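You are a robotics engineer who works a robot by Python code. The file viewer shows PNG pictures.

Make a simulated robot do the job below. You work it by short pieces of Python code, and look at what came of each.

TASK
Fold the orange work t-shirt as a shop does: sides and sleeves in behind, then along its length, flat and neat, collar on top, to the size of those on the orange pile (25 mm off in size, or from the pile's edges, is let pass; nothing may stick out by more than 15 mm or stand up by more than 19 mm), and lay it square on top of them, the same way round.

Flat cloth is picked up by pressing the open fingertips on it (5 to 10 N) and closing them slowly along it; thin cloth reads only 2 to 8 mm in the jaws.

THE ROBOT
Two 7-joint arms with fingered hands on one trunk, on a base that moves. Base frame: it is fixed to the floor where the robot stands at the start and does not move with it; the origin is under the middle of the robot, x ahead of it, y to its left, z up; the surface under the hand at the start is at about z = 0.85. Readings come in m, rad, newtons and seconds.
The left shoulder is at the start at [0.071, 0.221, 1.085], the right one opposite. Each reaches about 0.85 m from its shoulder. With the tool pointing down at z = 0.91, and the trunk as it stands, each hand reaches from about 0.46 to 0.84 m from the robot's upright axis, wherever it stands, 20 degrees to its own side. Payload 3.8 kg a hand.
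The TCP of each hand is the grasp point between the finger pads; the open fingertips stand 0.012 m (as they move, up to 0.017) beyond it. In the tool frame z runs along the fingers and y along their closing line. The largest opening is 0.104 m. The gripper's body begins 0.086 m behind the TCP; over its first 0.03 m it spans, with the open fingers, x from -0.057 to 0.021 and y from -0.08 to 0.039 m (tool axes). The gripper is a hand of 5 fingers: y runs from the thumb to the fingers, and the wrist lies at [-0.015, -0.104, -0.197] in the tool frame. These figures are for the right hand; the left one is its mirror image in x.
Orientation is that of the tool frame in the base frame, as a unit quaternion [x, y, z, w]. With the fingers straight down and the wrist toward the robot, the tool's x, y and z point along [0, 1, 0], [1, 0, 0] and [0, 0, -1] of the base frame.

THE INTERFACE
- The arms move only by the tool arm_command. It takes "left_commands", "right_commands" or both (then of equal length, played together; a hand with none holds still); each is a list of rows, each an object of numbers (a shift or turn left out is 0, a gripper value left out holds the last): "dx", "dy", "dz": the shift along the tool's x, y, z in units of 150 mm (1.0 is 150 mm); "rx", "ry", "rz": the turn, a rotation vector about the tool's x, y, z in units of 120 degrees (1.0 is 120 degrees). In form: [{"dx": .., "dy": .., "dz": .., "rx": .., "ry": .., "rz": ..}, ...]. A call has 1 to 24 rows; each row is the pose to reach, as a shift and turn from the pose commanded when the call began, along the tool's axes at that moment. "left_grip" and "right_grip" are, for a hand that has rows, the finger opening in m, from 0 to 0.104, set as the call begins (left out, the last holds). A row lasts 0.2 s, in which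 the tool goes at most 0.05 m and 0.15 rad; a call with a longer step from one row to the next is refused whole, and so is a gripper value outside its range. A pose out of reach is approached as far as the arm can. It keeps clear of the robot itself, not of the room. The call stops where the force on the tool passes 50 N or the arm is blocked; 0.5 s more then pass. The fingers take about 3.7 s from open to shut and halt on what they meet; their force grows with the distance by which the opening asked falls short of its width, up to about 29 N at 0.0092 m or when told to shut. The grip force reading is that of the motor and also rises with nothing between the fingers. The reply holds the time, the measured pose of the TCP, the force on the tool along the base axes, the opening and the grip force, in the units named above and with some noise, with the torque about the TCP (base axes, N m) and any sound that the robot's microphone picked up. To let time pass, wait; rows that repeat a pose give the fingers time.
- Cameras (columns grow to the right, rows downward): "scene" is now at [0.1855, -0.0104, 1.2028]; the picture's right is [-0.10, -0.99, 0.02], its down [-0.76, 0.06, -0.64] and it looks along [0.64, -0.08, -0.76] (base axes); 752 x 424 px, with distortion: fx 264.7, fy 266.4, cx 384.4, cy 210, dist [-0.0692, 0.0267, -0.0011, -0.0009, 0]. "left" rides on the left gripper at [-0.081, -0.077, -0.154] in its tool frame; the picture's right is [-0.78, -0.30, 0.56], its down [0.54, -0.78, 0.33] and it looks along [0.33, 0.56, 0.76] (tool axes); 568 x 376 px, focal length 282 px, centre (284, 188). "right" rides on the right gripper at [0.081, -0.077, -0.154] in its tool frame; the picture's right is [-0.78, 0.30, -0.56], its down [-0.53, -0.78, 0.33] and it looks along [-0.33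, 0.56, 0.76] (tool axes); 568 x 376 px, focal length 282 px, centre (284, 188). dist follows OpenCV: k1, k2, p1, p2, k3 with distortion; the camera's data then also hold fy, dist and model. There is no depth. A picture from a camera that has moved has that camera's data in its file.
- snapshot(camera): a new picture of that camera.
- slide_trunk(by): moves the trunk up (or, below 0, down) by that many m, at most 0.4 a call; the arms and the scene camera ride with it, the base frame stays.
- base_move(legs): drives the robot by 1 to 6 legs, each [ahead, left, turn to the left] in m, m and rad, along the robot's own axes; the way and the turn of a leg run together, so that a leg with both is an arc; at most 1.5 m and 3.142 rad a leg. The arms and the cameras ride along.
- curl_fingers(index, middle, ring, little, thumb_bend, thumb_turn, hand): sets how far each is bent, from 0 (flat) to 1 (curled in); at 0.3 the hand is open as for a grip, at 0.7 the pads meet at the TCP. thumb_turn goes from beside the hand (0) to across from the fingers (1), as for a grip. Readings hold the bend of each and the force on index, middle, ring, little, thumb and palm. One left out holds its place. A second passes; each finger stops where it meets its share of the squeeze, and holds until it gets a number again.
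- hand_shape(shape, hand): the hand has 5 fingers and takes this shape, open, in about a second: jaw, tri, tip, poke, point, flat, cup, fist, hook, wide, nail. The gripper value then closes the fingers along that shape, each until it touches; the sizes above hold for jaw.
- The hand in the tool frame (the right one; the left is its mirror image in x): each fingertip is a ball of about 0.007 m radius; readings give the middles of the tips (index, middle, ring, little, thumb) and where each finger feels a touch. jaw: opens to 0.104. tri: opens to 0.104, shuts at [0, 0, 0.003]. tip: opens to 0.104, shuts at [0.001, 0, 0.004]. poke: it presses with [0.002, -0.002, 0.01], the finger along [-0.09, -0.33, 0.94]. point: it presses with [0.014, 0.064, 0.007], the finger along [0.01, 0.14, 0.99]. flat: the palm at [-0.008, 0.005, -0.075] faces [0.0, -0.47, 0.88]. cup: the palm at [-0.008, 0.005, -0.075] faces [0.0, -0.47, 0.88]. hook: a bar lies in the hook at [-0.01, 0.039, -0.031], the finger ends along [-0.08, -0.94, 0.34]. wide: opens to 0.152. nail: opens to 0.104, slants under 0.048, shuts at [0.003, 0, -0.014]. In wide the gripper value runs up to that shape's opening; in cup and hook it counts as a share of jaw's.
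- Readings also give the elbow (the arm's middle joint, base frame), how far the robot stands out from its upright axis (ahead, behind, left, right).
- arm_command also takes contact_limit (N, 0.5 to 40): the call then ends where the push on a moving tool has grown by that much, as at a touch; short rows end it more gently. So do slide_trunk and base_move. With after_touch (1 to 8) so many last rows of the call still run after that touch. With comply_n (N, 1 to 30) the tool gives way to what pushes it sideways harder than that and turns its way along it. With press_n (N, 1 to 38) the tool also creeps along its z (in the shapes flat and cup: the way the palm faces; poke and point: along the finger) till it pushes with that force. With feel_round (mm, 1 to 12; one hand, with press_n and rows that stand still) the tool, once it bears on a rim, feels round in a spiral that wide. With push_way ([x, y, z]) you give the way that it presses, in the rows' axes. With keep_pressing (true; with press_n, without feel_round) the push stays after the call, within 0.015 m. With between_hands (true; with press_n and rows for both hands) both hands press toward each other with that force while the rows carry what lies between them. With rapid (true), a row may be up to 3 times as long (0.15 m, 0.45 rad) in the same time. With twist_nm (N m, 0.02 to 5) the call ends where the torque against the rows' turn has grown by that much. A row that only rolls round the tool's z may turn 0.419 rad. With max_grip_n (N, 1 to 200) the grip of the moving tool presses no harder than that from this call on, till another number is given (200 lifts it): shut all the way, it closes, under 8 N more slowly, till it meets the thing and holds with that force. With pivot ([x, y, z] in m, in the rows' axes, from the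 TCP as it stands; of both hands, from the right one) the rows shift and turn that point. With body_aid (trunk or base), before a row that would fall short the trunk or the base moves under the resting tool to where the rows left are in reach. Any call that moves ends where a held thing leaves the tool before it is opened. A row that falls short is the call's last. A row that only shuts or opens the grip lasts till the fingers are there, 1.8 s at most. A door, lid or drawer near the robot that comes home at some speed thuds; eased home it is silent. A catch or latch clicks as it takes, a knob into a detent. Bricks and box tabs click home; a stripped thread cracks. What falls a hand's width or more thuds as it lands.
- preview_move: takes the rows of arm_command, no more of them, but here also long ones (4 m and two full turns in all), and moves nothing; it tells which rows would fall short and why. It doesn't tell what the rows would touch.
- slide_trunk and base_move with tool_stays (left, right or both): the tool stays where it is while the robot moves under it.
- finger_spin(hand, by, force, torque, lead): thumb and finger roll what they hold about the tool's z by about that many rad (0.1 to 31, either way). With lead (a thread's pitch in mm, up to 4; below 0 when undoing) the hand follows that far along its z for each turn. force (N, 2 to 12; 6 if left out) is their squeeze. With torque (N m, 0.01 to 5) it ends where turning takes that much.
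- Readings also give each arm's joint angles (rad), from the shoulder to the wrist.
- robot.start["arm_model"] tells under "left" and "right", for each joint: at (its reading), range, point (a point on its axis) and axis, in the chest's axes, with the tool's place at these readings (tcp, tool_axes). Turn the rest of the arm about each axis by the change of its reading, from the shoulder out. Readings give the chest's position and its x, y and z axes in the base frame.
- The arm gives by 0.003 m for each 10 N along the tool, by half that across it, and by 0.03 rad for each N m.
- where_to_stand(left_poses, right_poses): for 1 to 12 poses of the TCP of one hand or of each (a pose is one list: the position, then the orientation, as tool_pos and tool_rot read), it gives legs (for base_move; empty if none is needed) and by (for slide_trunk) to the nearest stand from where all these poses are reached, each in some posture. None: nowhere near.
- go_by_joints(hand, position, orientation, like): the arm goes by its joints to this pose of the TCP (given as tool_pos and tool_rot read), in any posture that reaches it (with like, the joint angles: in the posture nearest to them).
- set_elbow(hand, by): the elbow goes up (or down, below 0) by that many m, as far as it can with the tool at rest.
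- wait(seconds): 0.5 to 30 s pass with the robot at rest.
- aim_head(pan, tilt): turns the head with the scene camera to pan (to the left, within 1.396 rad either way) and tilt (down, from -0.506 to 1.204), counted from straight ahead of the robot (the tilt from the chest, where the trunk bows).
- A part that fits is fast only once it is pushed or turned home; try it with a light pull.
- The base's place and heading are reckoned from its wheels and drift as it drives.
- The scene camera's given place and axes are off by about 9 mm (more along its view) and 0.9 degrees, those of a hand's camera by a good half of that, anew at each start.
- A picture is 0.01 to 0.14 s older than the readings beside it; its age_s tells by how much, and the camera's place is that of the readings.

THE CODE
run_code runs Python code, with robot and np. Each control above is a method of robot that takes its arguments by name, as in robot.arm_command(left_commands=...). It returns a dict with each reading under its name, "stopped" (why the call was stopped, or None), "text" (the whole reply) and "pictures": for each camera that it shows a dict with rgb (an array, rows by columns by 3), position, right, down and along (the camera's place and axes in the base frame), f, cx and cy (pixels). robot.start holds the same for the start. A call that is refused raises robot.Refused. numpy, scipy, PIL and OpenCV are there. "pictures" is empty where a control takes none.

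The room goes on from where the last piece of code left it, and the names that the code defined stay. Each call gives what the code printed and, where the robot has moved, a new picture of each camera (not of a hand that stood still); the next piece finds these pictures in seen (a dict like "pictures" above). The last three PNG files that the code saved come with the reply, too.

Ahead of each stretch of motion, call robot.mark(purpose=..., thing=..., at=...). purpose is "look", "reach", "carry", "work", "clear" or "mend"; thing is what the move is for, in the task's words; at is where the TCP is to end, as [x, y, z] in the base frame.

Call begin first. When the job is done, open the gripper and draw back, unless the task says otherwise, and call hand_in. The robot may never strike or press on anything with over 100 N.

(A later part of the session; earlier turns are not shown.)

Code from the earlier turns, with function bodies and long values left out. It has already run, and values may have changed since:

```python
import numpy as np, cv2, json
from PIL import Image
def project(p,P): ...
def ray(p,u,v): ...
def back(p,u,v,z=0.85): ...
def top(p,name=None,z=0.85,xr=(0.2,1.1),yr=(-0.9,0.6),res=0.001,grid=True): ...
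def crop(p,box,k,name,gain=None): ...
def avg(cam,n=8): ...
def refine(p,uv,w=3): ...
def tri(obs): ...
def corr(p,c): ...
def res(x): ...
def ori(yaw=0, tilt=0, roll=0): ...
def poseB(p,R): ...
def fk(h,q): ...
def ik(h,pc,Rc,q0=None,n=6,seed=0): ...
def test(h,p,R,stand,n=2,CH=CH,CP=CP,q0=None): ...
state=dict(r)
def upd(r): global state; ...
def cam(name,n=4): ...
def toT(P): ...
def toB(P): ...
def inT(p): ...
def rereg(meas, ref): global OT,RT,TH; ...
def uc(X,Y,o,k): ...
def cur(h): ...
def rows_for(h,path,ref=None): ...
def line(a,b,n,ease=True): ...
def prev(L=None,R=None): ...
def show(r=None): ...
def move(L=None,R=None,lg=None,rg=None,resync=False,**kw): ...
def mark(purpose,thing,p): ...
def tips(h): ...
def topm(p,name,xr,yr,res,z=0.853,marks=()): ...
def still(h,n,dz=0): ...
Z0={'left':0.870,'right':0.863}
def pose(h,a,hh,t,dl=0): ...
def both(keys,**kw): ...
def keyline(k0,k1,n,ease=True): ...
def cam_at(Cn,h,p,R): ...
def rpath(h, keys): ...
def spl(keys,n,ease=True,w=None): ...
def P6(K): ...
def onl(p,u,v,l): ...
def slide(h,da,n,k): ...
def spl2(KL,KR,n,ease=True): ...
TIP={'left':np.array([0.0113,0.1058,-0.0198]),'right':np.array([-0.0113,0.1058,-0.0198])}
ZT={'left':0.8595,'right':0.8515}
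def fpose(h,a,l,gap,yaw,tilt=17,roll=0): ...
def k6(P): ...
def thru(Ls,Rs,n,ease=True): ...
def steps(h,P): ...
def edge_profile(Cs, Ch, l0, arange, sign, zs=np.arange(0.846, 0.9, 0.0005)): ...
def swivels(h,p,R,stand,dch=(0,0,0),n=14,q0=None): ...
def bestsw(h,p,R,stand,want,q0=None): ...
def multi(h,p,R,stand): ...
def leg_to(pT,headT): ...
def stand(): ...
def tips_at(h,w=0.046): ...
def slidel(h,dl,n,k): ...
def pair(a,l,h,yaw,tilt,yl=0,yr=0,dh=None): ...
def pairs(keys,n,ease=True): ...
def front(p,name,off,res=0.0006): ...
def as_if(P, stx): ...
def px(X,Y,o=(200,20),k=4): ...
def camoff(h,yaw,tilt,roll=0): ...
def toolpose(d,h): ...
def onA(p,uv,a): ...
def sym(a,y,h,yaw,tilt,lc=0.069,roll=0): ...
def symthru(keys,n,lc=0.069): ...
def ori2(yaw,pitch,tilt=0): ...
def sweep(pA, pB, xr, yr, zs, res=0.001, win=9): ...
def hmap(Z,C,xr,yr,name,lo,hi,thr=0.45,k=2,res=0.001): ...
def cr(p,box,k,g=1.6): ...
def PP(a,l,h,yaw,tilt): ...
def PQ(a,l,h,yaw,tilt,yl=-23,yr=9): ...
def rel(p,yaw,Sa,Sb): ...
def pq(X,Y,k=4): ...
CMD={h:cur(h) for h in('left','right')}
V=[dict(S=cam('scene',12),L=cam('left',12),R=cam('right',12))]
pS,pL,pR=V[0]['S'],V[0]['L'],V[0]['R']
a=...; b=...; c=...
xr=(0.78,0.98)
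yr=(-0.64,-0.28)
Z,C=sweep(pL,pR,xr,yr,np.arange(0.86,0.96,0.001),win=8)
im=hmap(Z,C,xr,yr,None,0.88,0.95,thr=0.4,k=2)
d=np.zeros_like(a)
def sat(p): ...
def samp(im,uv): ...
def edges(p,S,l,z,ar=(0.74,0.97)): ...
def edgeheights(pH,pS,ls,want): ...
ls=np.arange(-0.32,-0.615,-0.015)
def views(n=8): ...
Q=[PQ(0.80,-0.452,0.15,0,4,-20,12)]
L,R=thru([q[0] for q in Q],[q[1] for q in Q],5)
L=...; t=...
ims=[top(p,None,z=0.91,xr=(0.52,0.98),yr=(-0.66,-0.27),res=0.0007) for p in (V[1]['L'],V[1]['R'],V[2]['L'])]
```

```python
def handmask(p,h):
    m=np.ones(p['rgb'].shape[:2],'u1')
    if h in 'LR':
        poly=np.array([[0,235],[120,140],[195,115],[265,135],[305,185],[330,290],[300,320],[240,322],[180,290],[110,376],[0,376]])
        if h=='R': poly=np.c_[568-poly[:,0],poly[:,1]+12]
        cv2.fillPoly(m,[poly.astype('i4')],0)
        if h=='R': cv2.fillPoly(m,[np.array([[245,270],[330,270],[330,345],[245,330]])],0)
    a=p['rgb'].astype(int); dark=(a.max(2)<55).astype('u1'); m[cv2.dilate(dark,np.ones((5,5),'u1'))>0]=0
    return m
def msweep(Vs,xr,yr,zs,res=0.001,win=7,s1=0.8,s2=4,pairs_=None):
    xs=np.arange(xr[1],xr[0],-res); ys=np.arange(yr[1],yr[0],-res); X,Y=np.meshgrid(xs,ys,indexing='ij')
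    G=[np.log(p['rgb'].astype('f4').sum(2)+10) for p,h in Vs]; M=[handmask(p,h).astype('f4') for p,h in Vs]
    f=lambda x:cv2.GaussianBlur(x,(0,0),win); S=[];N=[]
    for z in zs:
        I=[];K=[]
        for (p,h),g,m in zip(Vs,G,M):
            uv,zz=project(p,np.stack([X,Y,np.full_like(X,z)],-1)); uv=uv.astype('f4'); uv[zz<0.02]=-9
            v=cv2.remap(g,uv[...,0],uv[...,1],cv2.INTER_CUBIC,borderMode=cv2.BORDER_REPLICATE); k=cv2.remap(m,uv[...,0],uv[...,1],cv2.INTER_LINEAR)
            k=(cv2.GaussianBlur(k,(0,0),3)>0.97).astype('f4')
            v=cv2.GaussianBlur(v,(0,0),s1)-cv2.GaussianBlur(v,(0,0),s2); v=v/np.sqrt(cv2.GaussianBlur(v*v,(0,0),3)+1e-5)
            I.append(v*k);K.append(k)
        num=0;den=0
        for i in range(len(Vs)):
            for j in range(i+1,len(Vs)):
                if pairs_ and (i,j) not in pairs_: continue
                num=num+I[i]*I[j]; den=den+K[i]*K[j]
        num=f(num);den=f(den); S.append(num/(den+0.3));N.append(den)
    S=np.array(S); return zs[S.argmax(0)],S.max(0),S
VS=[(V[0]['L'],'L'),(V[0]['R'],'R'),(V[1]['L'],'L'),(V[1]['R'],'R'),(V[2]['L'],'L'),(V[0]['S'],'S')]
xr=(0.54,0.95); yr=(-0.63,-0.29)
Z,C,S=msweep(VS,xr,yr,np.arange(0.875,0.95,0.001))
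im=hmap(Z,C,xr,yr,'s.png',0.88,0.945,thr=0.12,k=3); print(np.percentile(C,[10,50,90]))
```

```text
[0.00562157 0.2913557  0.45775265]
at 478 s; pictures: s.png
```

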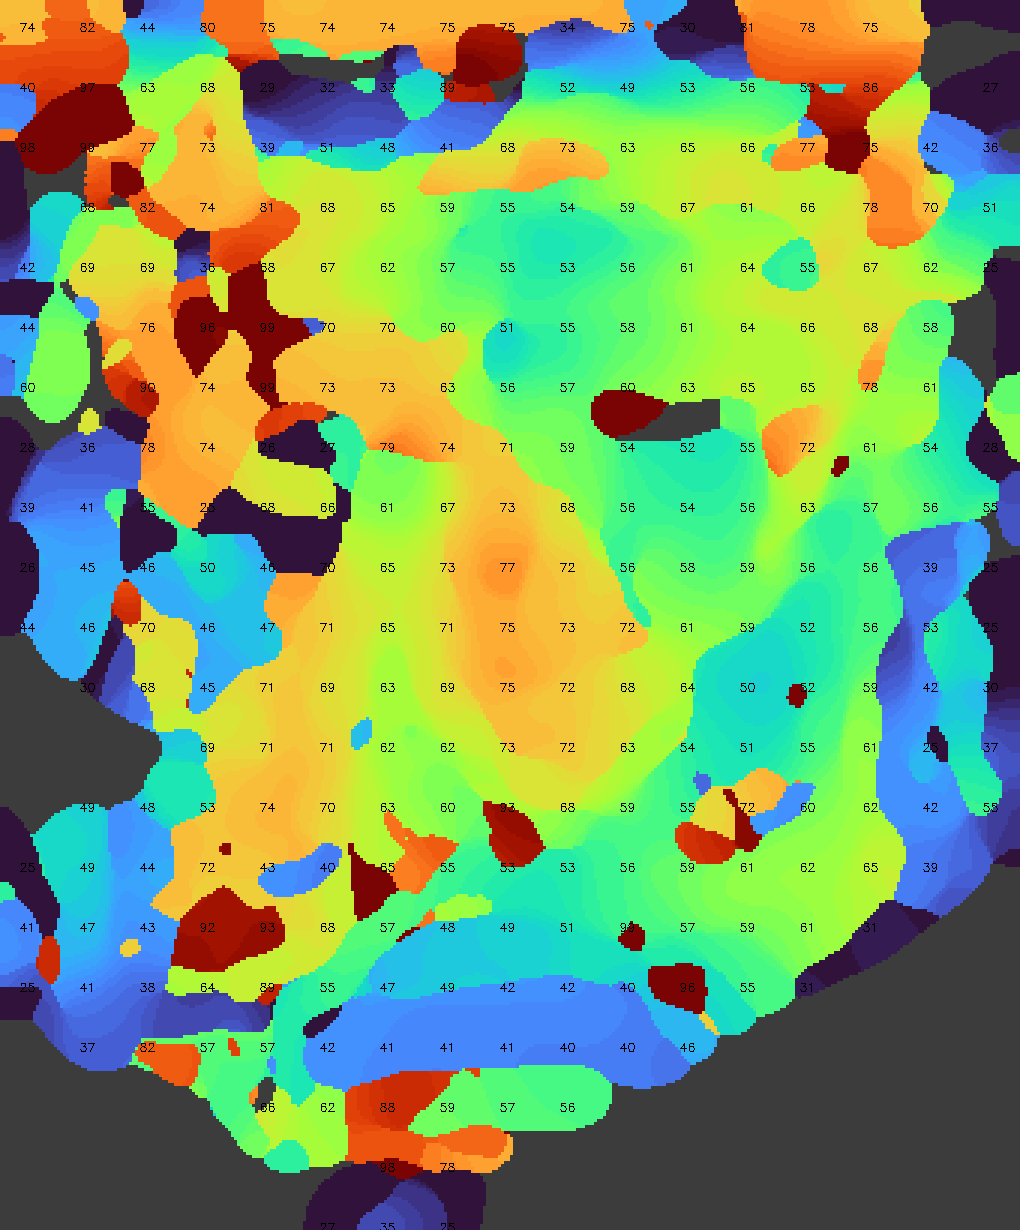

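```python
def around(p,P,w,k,g=1.5):
    uv,_=project(p,np.array(P)); u,v=int(uv[0]),int(uv[1]); H,W=p['rgb'].shape[:2]
    u=min(max(u,w),W-w); v=min(max(v,w),H-w); return cr(p,(u-w,v-w,u+w,v+w),k,g)
Lc=(0.865,-0.34,0.92); Rc=(0.865,-0.58,0.92)
row1=np.hstack([around(V[0]['L'],Lc,65,4),around(V[1]['L'],Lc,65,4),around(V[1]['R'],Lc,65,4)])
row2=np.hstack([around(V[0]['R'],Rc,65,4),around(V[1]['R'],Rc,65,4),around(V[1]['L'],Rc,65,4)])
Image.fromarray(np.vstack([row1,row2])).save('h.png')
Image.fromarray(np.hstack([around(V[0]['S'],Lc,26,14),around(V[0]['S'],Rc,26,14)])).save('s.png')
```

```text
at 478 s; pictures: h.png, s.png
```

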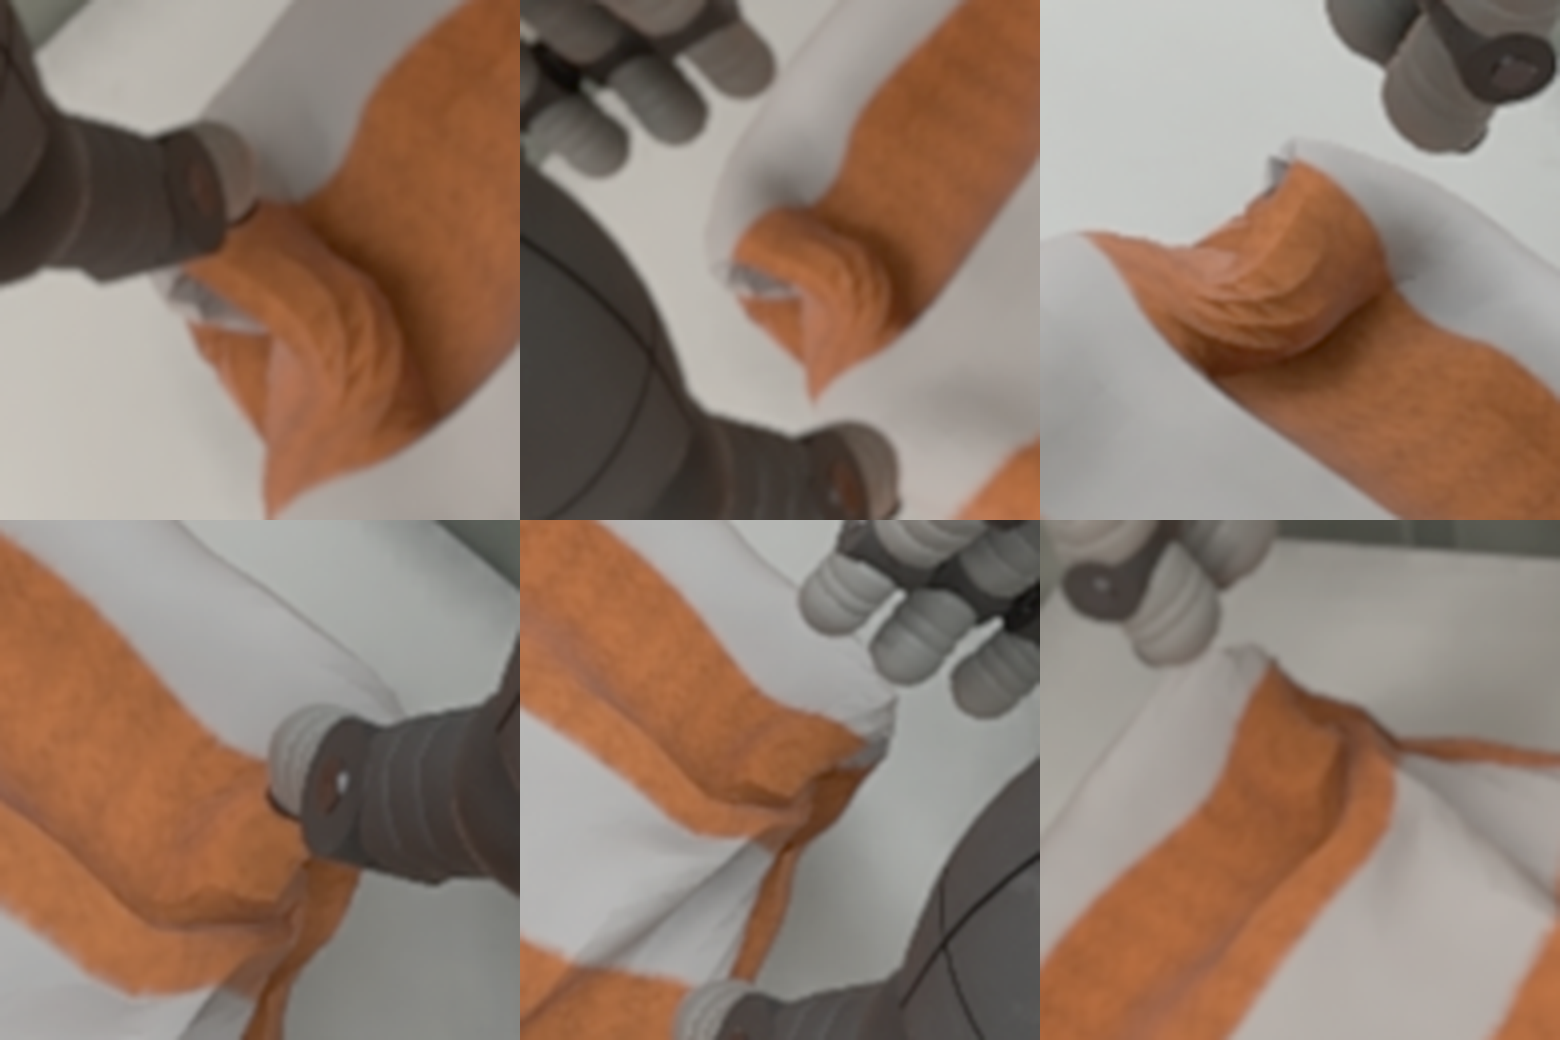

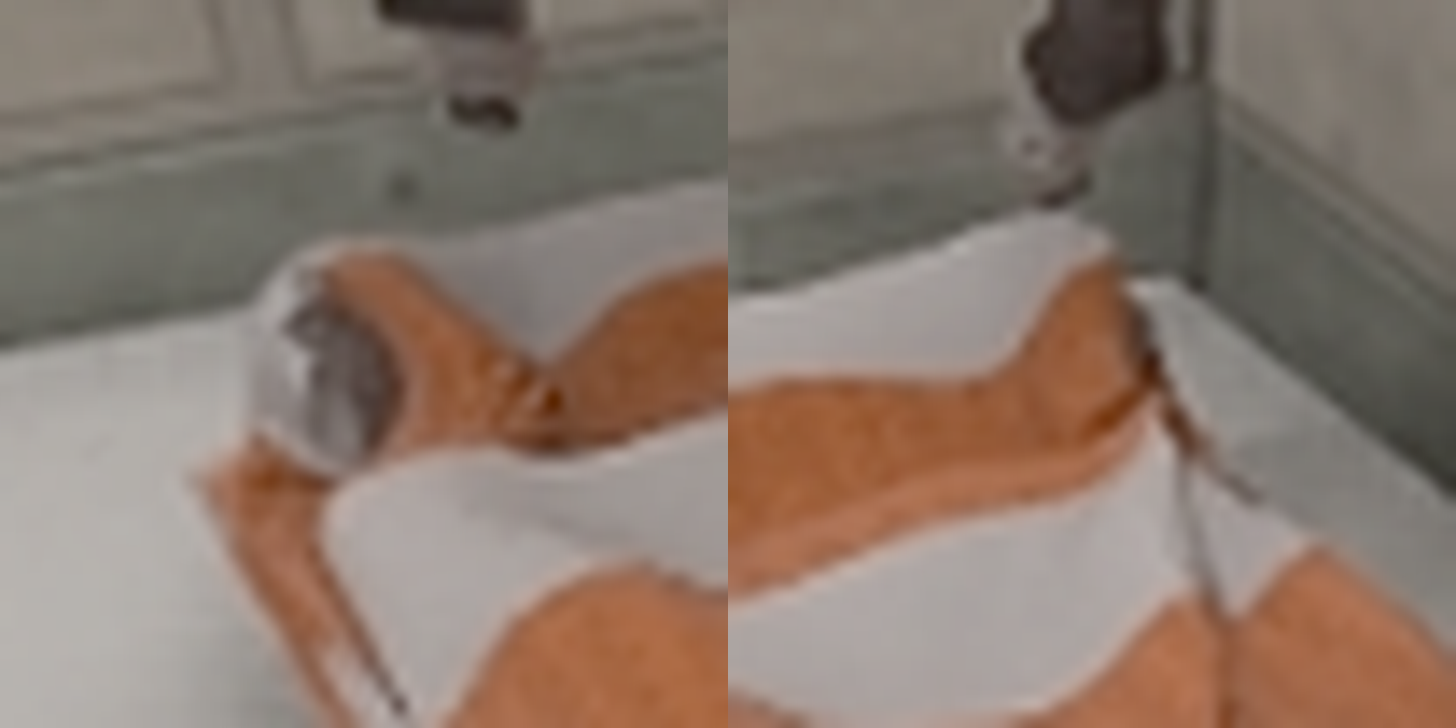

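```python
print(TIP,ZT); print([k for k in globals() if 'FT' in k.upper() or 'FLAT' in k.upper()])
st=stand(); print(st)
for h,a,l,yw in (('left',0.885,-0.345,-5),('left',0.91,-0.32,-5),('right',0.885,-0.57,-10),('right',0.915,-0.595,-10),('right',0.915,-0.595,-20),('right',0.78,-0.46,0),('left',0.78,-0.46,-25)):
    for tl in (10,20):
        p,R_=fpose(h,a,l,0.055,yw,tl); print(h,a,l,yw,tl,p.round(3),bestsw(h,p,R_,st,[0.2,0.1 if h=='left' else -0.1,-0.1]))
```

```text
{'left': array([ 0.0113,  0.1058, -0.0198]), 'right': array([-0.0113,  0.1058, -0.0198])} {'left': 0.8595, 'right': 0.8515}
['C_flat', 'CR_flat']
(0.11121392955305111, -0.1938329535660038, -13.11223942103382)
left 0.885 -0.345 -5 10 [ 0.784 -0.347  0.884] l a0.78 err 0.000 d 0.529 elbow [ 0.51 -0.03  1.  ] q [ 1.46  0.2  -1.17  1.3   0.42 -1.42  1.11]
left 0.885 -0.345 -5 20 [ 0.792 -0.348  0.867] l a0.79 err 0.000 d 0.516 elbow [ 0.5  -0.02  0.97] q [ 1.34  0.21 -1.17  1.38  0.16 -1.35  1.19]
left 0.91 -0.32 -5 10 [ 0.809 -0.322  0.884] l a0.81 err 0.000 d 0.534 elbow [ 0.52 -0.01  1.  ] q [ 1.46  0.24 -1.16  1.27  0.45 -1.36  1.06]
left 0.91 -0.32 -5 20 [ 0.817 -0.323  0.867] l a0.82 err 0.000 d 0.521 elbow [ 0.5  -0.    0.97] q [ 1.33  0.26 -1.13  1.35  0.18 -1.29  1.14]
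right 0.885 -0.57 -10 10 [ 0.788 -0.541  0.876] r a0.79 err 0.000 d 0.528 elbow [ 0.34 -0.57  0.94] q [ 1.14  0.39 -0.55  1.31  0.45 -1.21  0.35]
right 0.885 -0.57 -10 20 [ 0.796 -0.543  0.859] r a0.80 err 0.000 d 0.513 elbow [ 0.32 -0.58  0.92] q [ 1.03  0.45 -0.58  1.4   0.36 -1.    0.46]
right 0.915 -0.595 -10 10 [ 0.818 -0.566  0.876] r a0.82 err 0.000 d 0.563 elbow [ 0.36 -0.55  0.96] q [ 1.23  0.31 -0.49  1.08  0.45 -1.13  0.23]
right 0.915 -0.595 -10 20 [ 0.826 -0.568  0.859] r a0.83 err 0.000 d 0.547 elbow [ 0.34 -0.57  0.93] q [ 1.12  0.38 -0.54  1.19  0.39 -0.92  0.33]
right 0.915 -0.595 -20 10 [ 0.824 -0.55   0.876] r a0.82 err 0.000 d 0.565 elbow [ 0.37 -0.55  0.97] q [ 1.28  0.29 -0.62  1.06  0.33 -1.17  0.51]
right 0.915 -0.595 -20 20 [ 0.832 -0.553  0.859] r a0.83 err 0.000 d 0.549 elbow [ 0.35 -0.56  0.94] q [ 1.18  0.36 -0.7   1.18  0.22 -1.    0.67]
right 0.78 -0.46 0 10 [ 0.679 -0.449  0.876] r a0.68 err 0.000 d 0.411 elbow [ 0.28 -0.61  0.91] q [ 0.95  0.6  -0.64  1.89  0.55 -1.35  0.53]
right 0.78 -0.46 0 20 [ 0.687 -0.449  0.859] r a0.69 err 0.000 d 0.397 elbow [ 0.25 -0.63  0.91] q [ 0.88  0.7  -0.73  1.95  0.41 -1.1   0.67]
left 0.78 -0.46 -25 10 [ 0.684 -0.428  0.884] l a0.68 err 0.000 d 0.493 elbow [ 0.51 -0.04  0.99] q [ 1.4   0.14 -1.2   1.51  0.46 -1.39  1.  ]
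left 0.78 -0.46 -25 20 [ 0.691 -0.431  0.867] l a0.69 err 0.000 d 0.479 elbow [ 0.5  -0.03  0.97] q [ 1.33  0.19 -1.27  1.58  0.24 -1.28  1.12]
at 478 s; pictures: none, as the robot has not moved
```

```python
mark('reach','far corners of the orange work t-shirt',[0.79,-0.37,0.90])
r=upd(robot.hand_shape(shape='flat',hand='left')); r=upd(robot.hand_shape(shape='flat',hand='right'))
CMD={h:cur(h) for h in('left','right')}
print(state['left_fingertips'],state['right_fingertips'])
PL=fpose('left',0.888,-0.385,0.10,-22,17); PR=fpose('right',0.895,-0.535,0.10,6,17)
print(PL[0],PR[0],PL[0]+camoff('left',-22,17),PR[0]+camoff('right',6,17))
L,R=thru([PL],[PR],7); t=prev(L,R); print(t[:600]); print(steps('left',L),steps('right',R))
```

```text
[[-0.0121, 0.095, -0.0252], [0.0109, 0.1068, -0.0199], [0.0327, 0.097, -0.0223], [0.0552, 0.0749, -0.0352], [-0.0415, 0.056, -0.0466]] [[0.0117, 0.0948, -0.0214], [-0.0101, 0.1001, -0.0129], [-0.032, 0.0958, -0.0213], [-0.0534, 0.073, -0.0322], [0.046, 0.0529, -0.0456]]
[ 0.79532465 -0.35974417  0.91663224] [ 0.79895329 -0.53373267  0.90863224] [ 0.65496123 -0.39039498  1.04139055] [ 0.67247581 -0.46557982  1.03339055]
every row is in reach
left fingertips at the last pose, as now bent (base frame): [[0.67, -0.685, 0.969], [0.694, -0.676, 0.967], [0.701, -0.653, 0.967], [0.698, -0.62, 0.972], [0.616, -0.676, 0.978]]
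right fingertips at the last pose, as now bent (base frame): [[0.642, -0.792, 0.957], [0.643, -0.815, 0.95], [0.632, -0.835, 0.957], [0.601, -0.85, 0.961], [0.605, -0.747, 0.968]]
(np.float64(0.026), 0.063) (np.float64(0.019), 0.044)
at 480 s; pictures: scene, right, left
```

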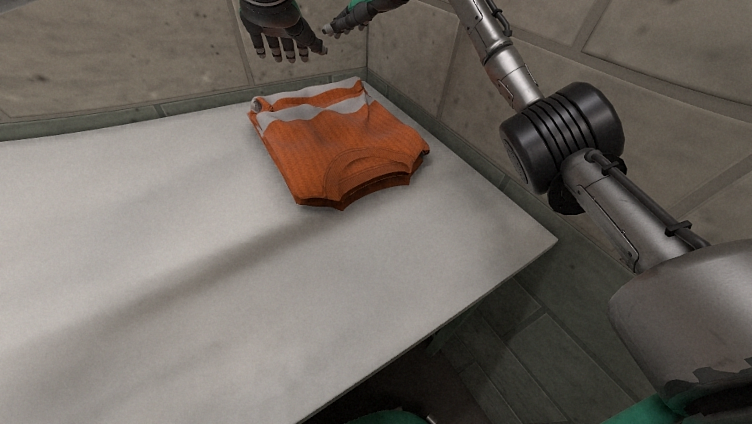

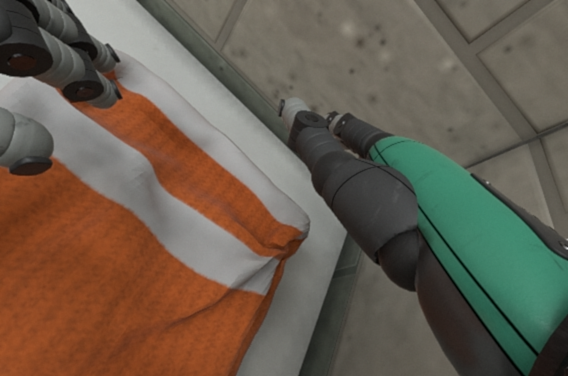

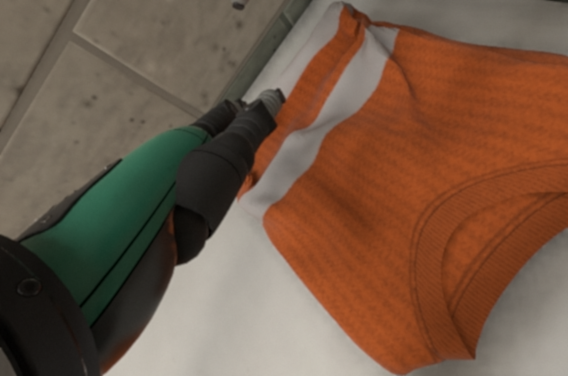

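```python
L,R=thru([fpose('left',0.87,-0.392,0.125,-20,12),fpose('left',0.888,-0.392,0.075,-20,17)],[fpose('right',0.895,-0.532,0.115,7,13),fpose('right',0.895,-0.532,0.072,4,17)],8)
t=prev(L,R); print(t[:80])
r=move(L,R); show()
mark('work','far corners of the orange work t-shirt',[0.805,-0.31,0.875])
KL=[fpose('left',0.889,-0.389,0.060,-19,17),fpose('left',0.893,-0.362,0.057,-16,17),fpose('left',0.899,-0.335,0.054,-13,17)]
KR=[fpose('right',0.896,-0.535,0.058,3,17),fpose('right',0.900,-0.558,0.055,1,17),fpose('right',0.905,-0.580,0.053,-1,17)]
L,R=thru(KL,KR,9); t=prev(L,R); print(t[:80])
if t.startswith('every'):
    r=move(L,R); show()
pS=cam('scene',6); Image.fromarray(cr(pS,(220,40,480,240),6,1.4)).save('s.png')
```

```text
every row is in reach
left fingertips at the last pose, as now bent (base frame)
t 481.8 stopped None
left [ 0.7948 -0.3699  0.8916] ypr [-20.2  17.2   0.3] F [ 0.1 -0.5 -0.2] w 0.096 gf 0.1 ff [0.0, 0.1, 0.0, 0.0, 0.0, 0.0] elb [0.52 0.   1.04] q [ 1.63  0.31 -1.43  1.36  0.59 -1.09  1.1 ]
right [ 0.7993 -0.5269  0.8805] ypr [ 3.9 16.7 -0.1] F [-0.2  0.2  1.2] w 0.0 gf 0.1 ff [0.1, 0.1, 0.0, 0.0, 0.0, 0.0] elb [ 0.33 -0.59  0.94] q [ 1.17  0.47 -0.62  1.32  0.7  -1.01  0.14]
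every row is in reach
left fingertips at the last pose, as now bent (base frame)
t 484.1 stopped None
left [ 0.8041 -0.3244  0.8717] ypr [-13.   17.4  -0.2] F [-0.1 -0.9 -0.2] w 0.096 gf 0.0 ff [0.0, 0.1, 0.0, 0.0, 0.0, 0.1] elb [0.52 0.03 1.03] q [ 1.6   0.4  -1.44  1.44  0.52 -1.14  1.21]
right [ 0.81   -0.567   0.8623] ypr [-1.2 17.2  0. ] F [-0.   0.3  1.3] w 0.0 gf 0.0 ff [0.0, 0.1, 0.0, 0.0, 0.0, 0.0] elb [ 0.33 -0.59  0.94] q [ 1.17  0.47 -0.6   1.21  0.66 -0.94  0.15]
at 485 s; pictures: scene, right, left, s.png
```

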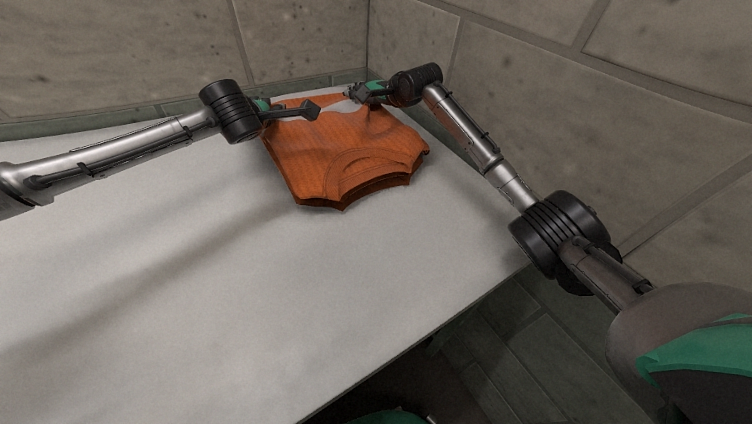

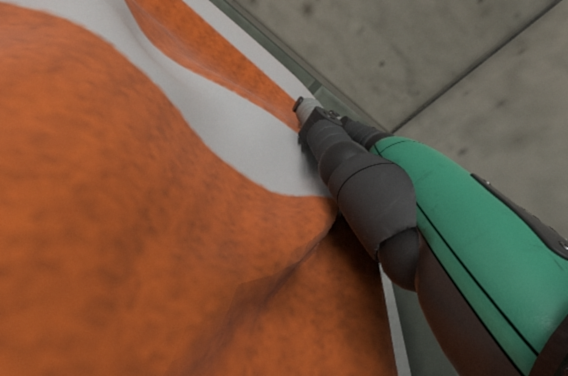

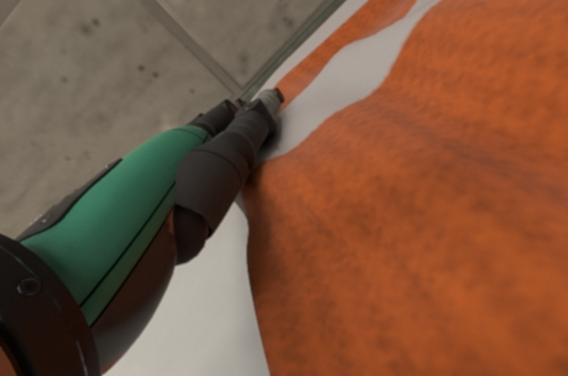

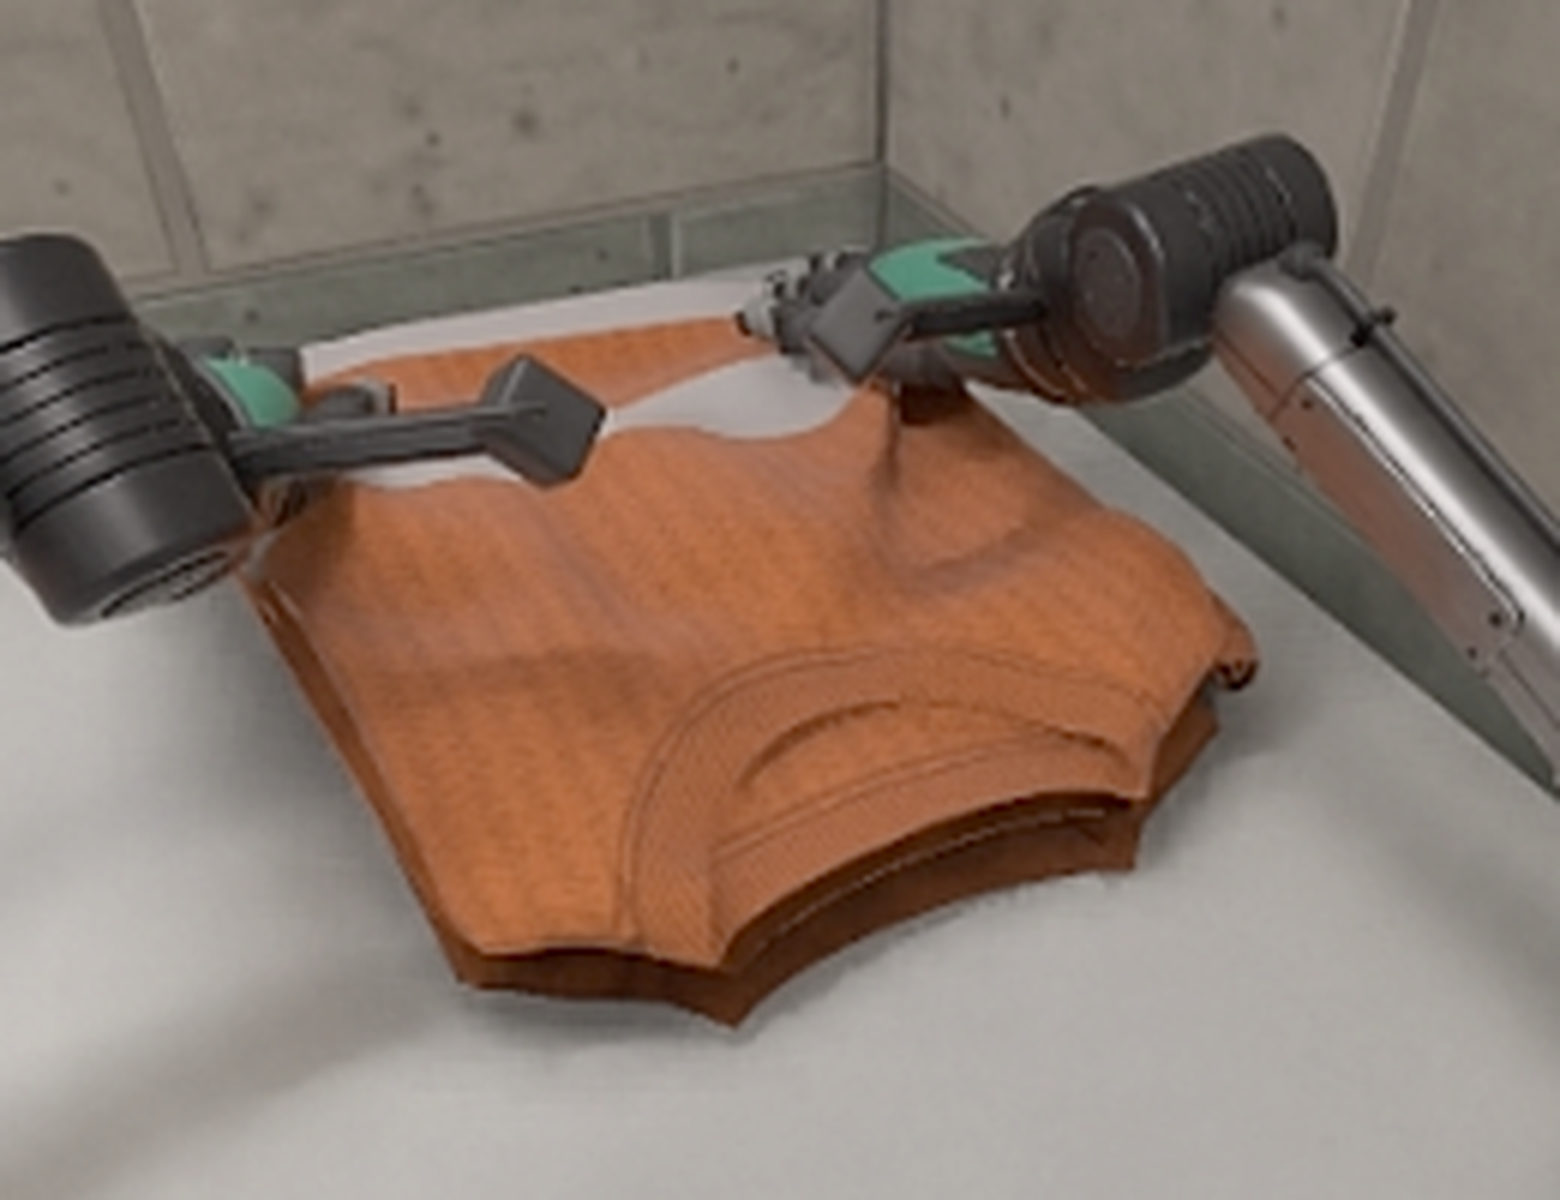

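```python
r=move(still('left',8),still('right',8),press_n=8,resync=True); show()
print(tips('left').round(3)[:,2]-ZT['left']-0.007,tips('right').round(3)[:,2]-ZT['right']-0.007)
mark('clear','far corners of the orange work t-shirt',[0.76,-0.36,0.99])
KL=[(CMD['left'][0]+[0,0,0.04],CMD['left'][1]),(np.array([0.79,-0.355,0.985]),ori(-18,6))]
KR=[(CMD['right'][0]+[0,0,0.04],CMD['right'][1]),(np.array([0.795,-0.545,0.978]),ori(8,6))]
L,R=thru(KL,KR,7); t=prev(L,R); print(t[:80])
r=move(L,R); show()
W=[views()]
Image.fromarray(cr(W[0]['S'],(220,40,480,240),6,1.4)).save('s.png')
ims=[top(p,None,z=0.91,xr=(0.66,0.98),yr=(-0.66,-0.27),res=0.0005) for p in (W[0]['L'],W[0]['R'])]
Image.fromarray(np.hstack(ims)).save('c.png')
```

```text
t 486.6 stopped None
left [ 0.8012 -0.3239  0.8575] ypr [-13.   17.8  -0.1] F [ 1.6 -0.5  4.6] w 0.0 gf 0.1 ff [0.0, 0.1, 0.1, 0.0, 0.1, 0.1] elb [0.52 0.03 1.02] q [ 1.57  0.41 -1.46  1.44  0.48 -1.13  1.24]
right [ 0.8078 -0.5665  0.8528] ypr [-1.2 18.   0.1] F [0.  0.2 5.8] w 0.0 gf 0.1 ff [0.0, 0.1, 0.0, 0.1, 0.1, 0.1] elb [ 0.33 -0.59  0.94] q [ 1.14  0.47 -0.6   1.22  0.65 -0.91  0.16]
[0.0435 0.0445 0.0445 0.0495 0.0525] [0.0505 0.0445 0.0465 0.0485 0.0555]
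every row is in reach
left fingertips at the last pose, as now bent (base frame)
t 489.5 stopped None
left [ 0.7909 -0.3556  0.9811] ypr [-18.3   5.4  -0.2] F [ 0.1 -0.5  0. ] w 0.0 gf 0.0 ff [0.0, 0.1, 0.0, 0.0, 0.0, 0.0] elb [ 0.53 -0.02  1.09] q [ 1.79  0.23 -1.28  1.18  0.91 -1.32  0.84]
right [ 0.7968 -0.5449  0.9746] ypr [8.  5.2 0.1] F [ 0.  -0.1  0.6] w 0.0 gf 0.1 ff [0.1, 0.0, 0.1, 0.1, 0.0, 0.0] elb [ 0.38 -0.58  1.02] q [ 1.5   0.37 -0.6   1.01  0.85 -1.34 -0.07]
at 490 s; pictures: scene, right, left, s.png, c.png
```

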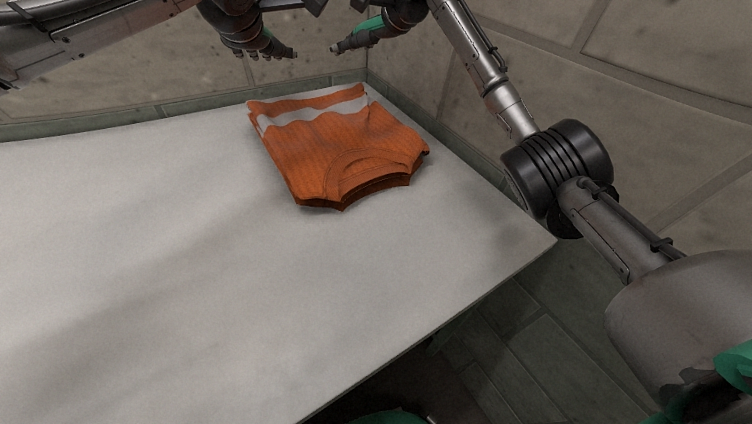

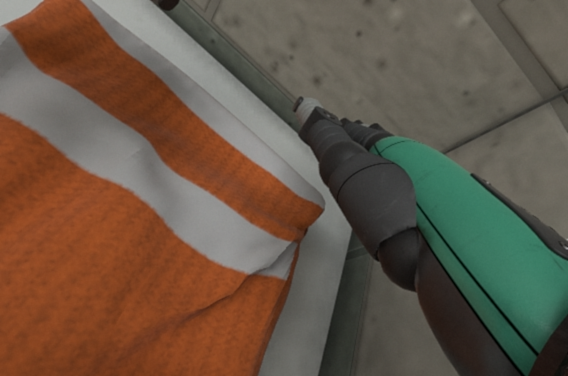

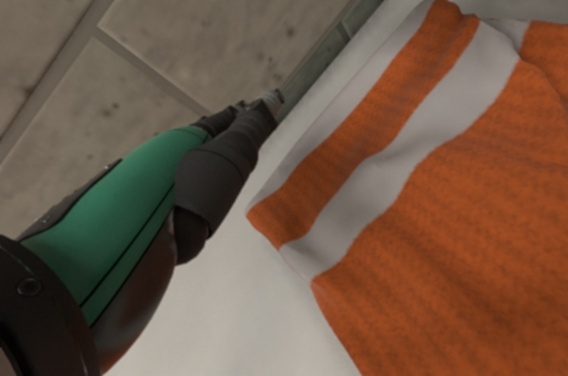

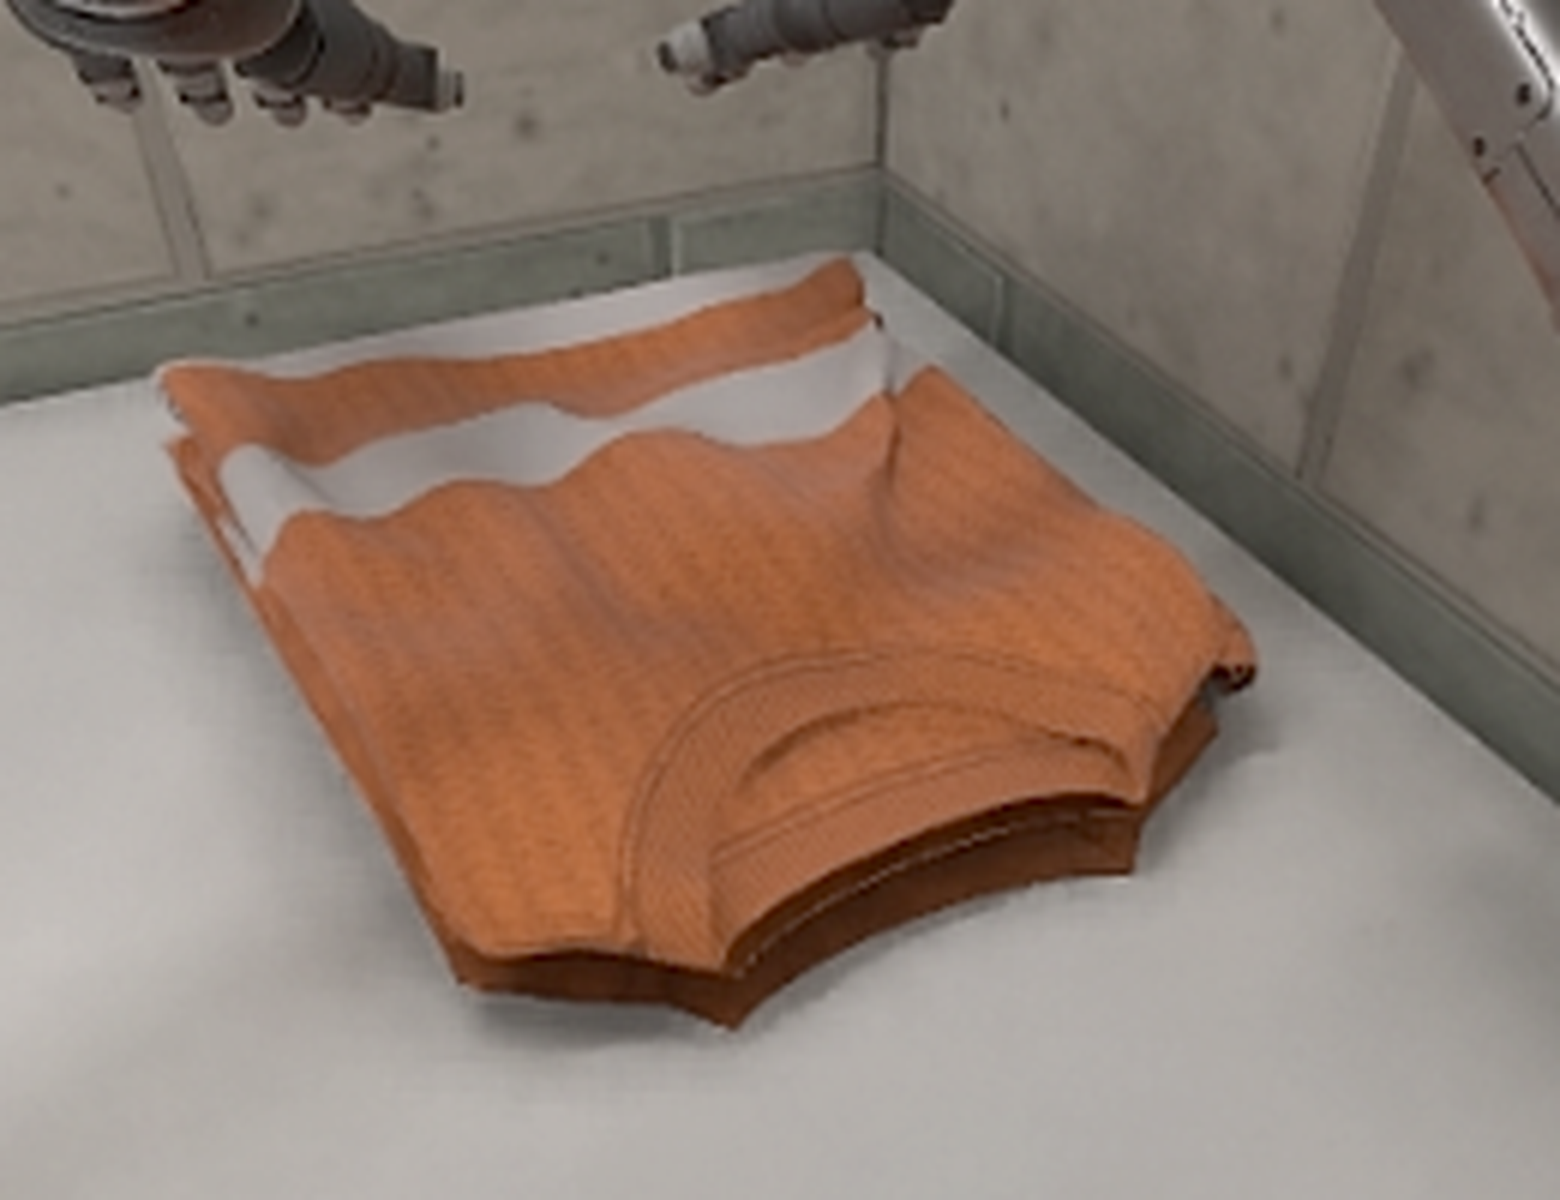

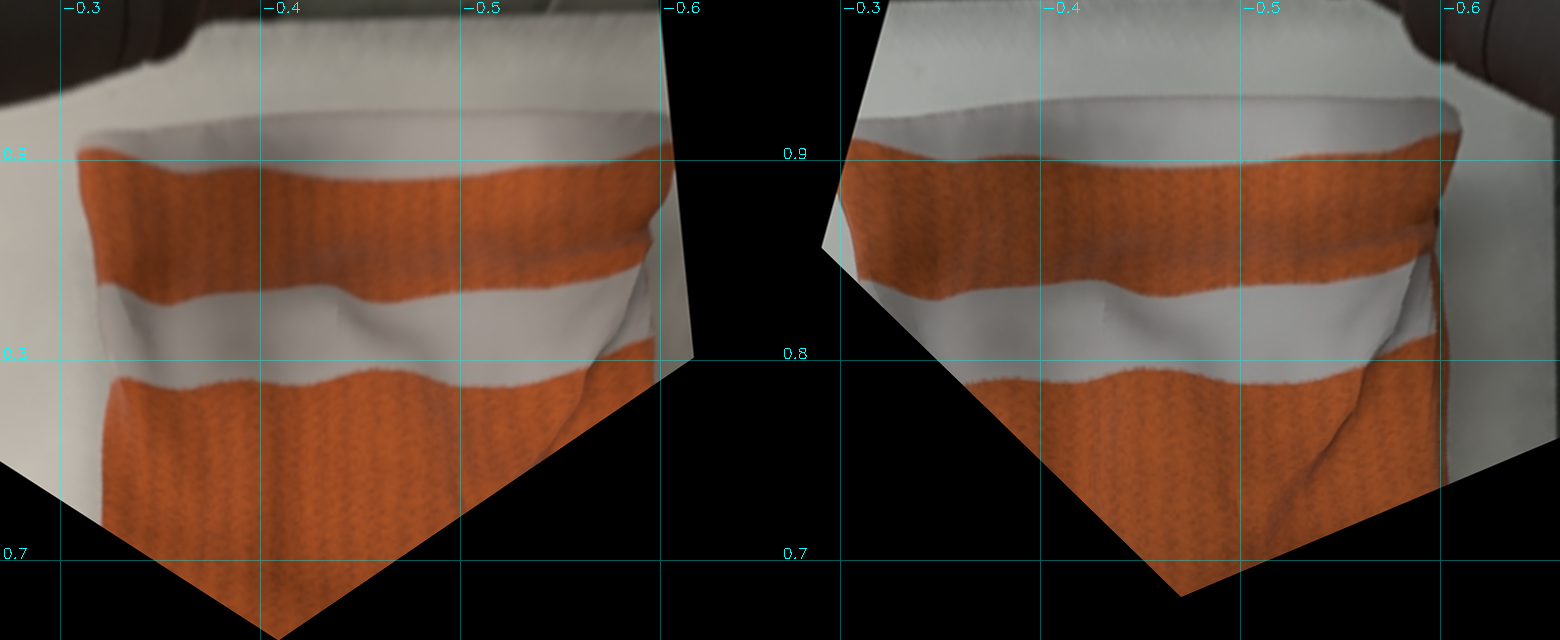

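```python
pS,pL,pR=W[0]['S'],W[0]['L'],W[0]['R']
ls=np.arange(-0.315,-0.615,-0.0125)
print('left cam'); edgeheights(pL,pS,ls,[(0.79,1),(0.835,-1),(0.895,1)])
print('right cam'); edgeheights(pR,pS,ls[8:],[(0.79,1),(0.835,-1),(0.895,1)])
xr=(0.66,0.95); yr=(-0.63,-0.29)
Z,C,S=msweep([(pL,'S'),(pR,'S'),(pS,'S')],xr,yr,np.arange(0.885,0.945,0.001))
im=hmap(Z,C,xr,yr,'s.png',0.88,0.945,thr=0.12,k=3)
```

```text
left cam
-0.315    --       | a0.853 z 41 |    --      
-0.328 a0.764 z 74 | a0.832 z 69 | a0.890 z 74
-0.340 a0.786 z 69 | a0.825 z 72 | a0.888 z 72
-0.353 a0.784 z 65 | a0.826 z 62 | a0.890 z 66
-0.365 a0.785 z 61 | a0.830 z 61 | a0.893 z 61
-0.378 a0.786 z 64 | a0.830 z 65 | a0.895 z 60
-0.390 a0.787 z 67 | a0.831 z 65 | a0.895 z 61
-0.403 a0.786 z 65 | a0.832 z 64 | a0.896 z 60
-0.415 a0.788 z 58 | a0.833 z 65 | a0.896 z 58
-0.428 a0.789 z 58 | a0.834 z 65 | a0.897 z 55
-0.440 a0.791 z 63 | a0.832 z 65 | a0.898 z 52
-0.453 a0.791 z 68 | a0.832 z 58 | a0.898 z 52
-0.465 a0.790 z 68 | a0.833 z 54 | a0.899 z 51
-0.478 a0.790 z 65 | a0.835 z 54 | a0.900 z 50
-0.490 a0.790 z 58 | a0.835 z 58 | a0.900 z 51
-0.503 a0.790 z 53 | a0.836 z 59 | a0.901 z 50
-0.515 a0.790 z 53 | a0.835 z 61 | a0.902 z 51
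-0.528 a0.792 z 50 | a0.835 z 61 | a0.902 z 53
-0.540 a0.792 z 52 | a0.836 z 61 | a0.901 z 56
-0.553 a0.794 z 58 | a0.837 z 61 | a0.901 z 57
-0.565 a0.797 z 61 | a0.839 z 62 | a0.900 z 58
-0.578 a0.806 z 55 | a0.841 z 65 | a0.900 z 59
-0.590 a0.810 z 60 |    --       | a0.902 z 64
-0.603    --       |    --       |    --      
right cam
-0.415 a0.789 z 58 | a0.839 z 62 | a0.904 z 55
-0.428 a0.792 z 56 | a0.839 z 62 | a0.905 z 52
-0.440 a0.794 z 60 | a0.835 z 64 | a0.907 z 48
-0.453 a0.793 z 67 | a0.835 z 57 | a0.907 z 48
-0.465 a0.792 z 67 | a0.837 z 52 | a0.909 z 46
-0.478 a0.791 z 65 | a0.840 z 51 | a0.910 z 45
-0.490 a0.791 z 58 | a0.840 z 54 | a0.910 z 45
-0.503 a0.791 z 52 | a0.840 z 57 | a0.911 z 46
-0.515 a0.791 z 52 | a0.840 z 58 | a0.912 z 46
-0.528 a0.792 z 50 | a0.839 z 59 | a0.914 z 46
-0.540 a0.794 z 51 | a0.840 z 59 | a0.911 z 51
-0.553 a0.795 z 57 | a0.842 z 58 | a0.910 z 52
-0.565 a0.799 z 60 | a0.844 z 59 | a0.909 z 54
-0.578 a0.807 z 54 | a0.838 z 78 | a0.910 z 54
-0.590 a0.812 z 58 |    --       | a0.913 z 56
-0.603    --       |    --       | a0.912 z 61
at 490 s; pictures: s.png
```

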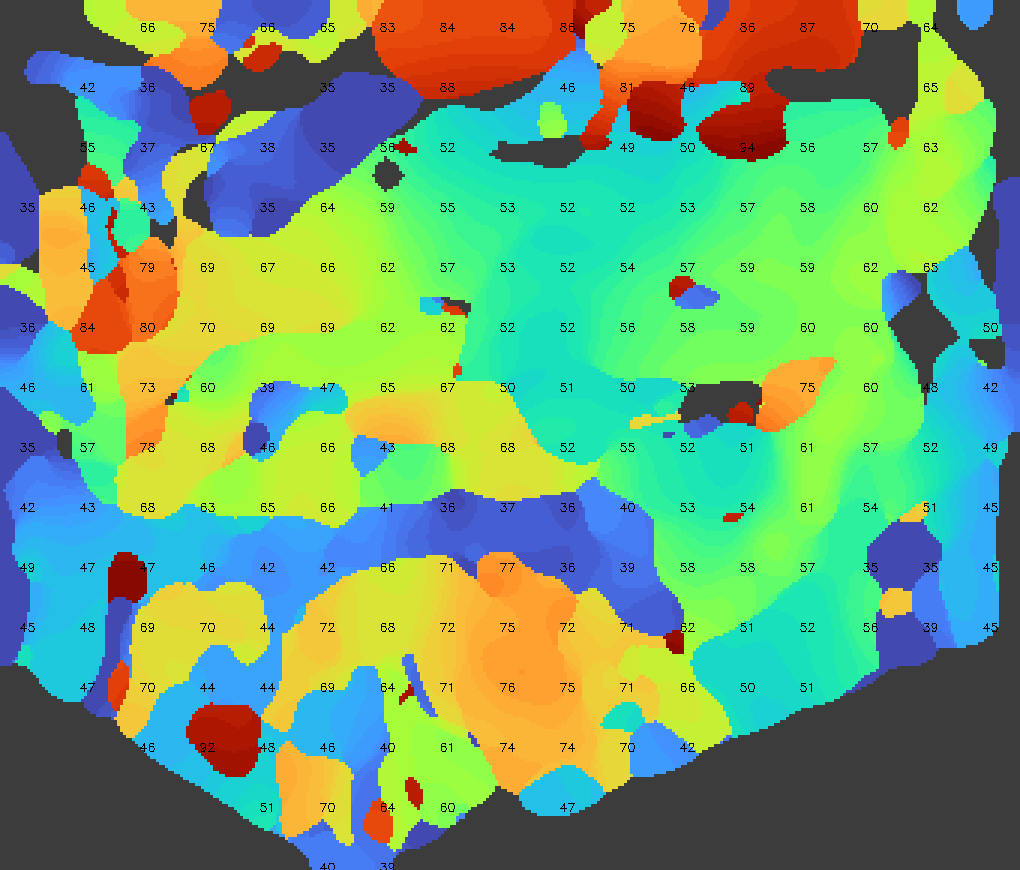

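```python
mark('work','bump over the sleeves',[0.70,-0.42,0.86])
KL=[fpose('left',0.81,-0.445,0.125,-24,14),fpose('left',0.787,-0.467,0.085,-26,19),fpose('left',0.787,-0.467,0.052,-26,20)]
L=thru(KL,[CMD['right']]*3,9)[0]; t=prev(L); print(t[:300])
if t.startswith('every'):
    r=move(L); show()
    r=move(still('left',9),press_n=15,resync=True); show()
    print(tips('left').round(3),tips('left').round(3)[:,2]-ZT['left']-0.007)
pS=cam('scene',6); Image.fromarray(cr(pS,(220,40,480,240),6,1.4)).save('s.png')
```

```text
every row is in reach
left fingertips at the last pose, as now bent (base frame): [[0.546, -0.724, 0.919], [0.569, -0.716, 0.918], [0.579, -0.693, 0.919], [0.579, -0.661, 0.924], [0.494, -0.71, 0.926]]
t 491.8 stopped None
left [ 0.7001 -0.4364  0.8631] ypr [-25.8  20.1   0.3] F [-0.2 -0.6  0.6] w 0.0 gf 0.0 ff [0.1, 0.0, 0.0, 0.1, 0.0, 0.0] elb [ 0.52 -0.02  1.02] q [ 1.58  0.22 -1.52  1.55  0.42 -1.18  1.29]
right [ 0.7967 -0.5449  0.9747] ypr [8.  5.2 0.1] F [ 0.2 -0.   0.3] w 0.0 gf 0.0 ff [0.0, 0.1, 0.0, 0.0, 0.0, 0.1] elb [ 0.38 -0.58  1.02] q [ 1.5   0.37 -0.6   1.01  0.85 -1.34 -0.07]
t 494.1 stopped None
left [ 0.6979 -0.4359  0.847 ] ypr [-25.8  22.    0.4] F [ 3.  -1.1 13.9] w 0.0 gf 0.0 ff [0.1, 0.1, 0.0, 0.0, 0.0, 0.0] elb [ 0.52 -0.02  1.01] q [ 1.54  0.23 -1.53  1.56  0.34 -1.16  1.34]
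right [ 0.7956 -0.5446  0.9753] ypr [8.  5.3 0. ] F [ 0.1 -0.4  0.5] w 0.0 gf 0.1 ff [0.0, 0.0, 0.1, 0.0, 0.0, 0.1] elb [ 0.38 -0.58  1.02] q [ 1.5   0.37 -0.6   1.01  0.85 -1.34 -0.07]
[[ 0.765 -0.482  0.909]
 [ 0.786 -0.466  0.908]
 [ 0.785 -0.442  0.907]
 [ 0.772 -0.41   0.909]
 [ 0.711 -0.489  0.912]] [0.0425 0.0415 0.0405 0.0425 0.0455]
at 495 s; pictures: scene, left, s.png
```

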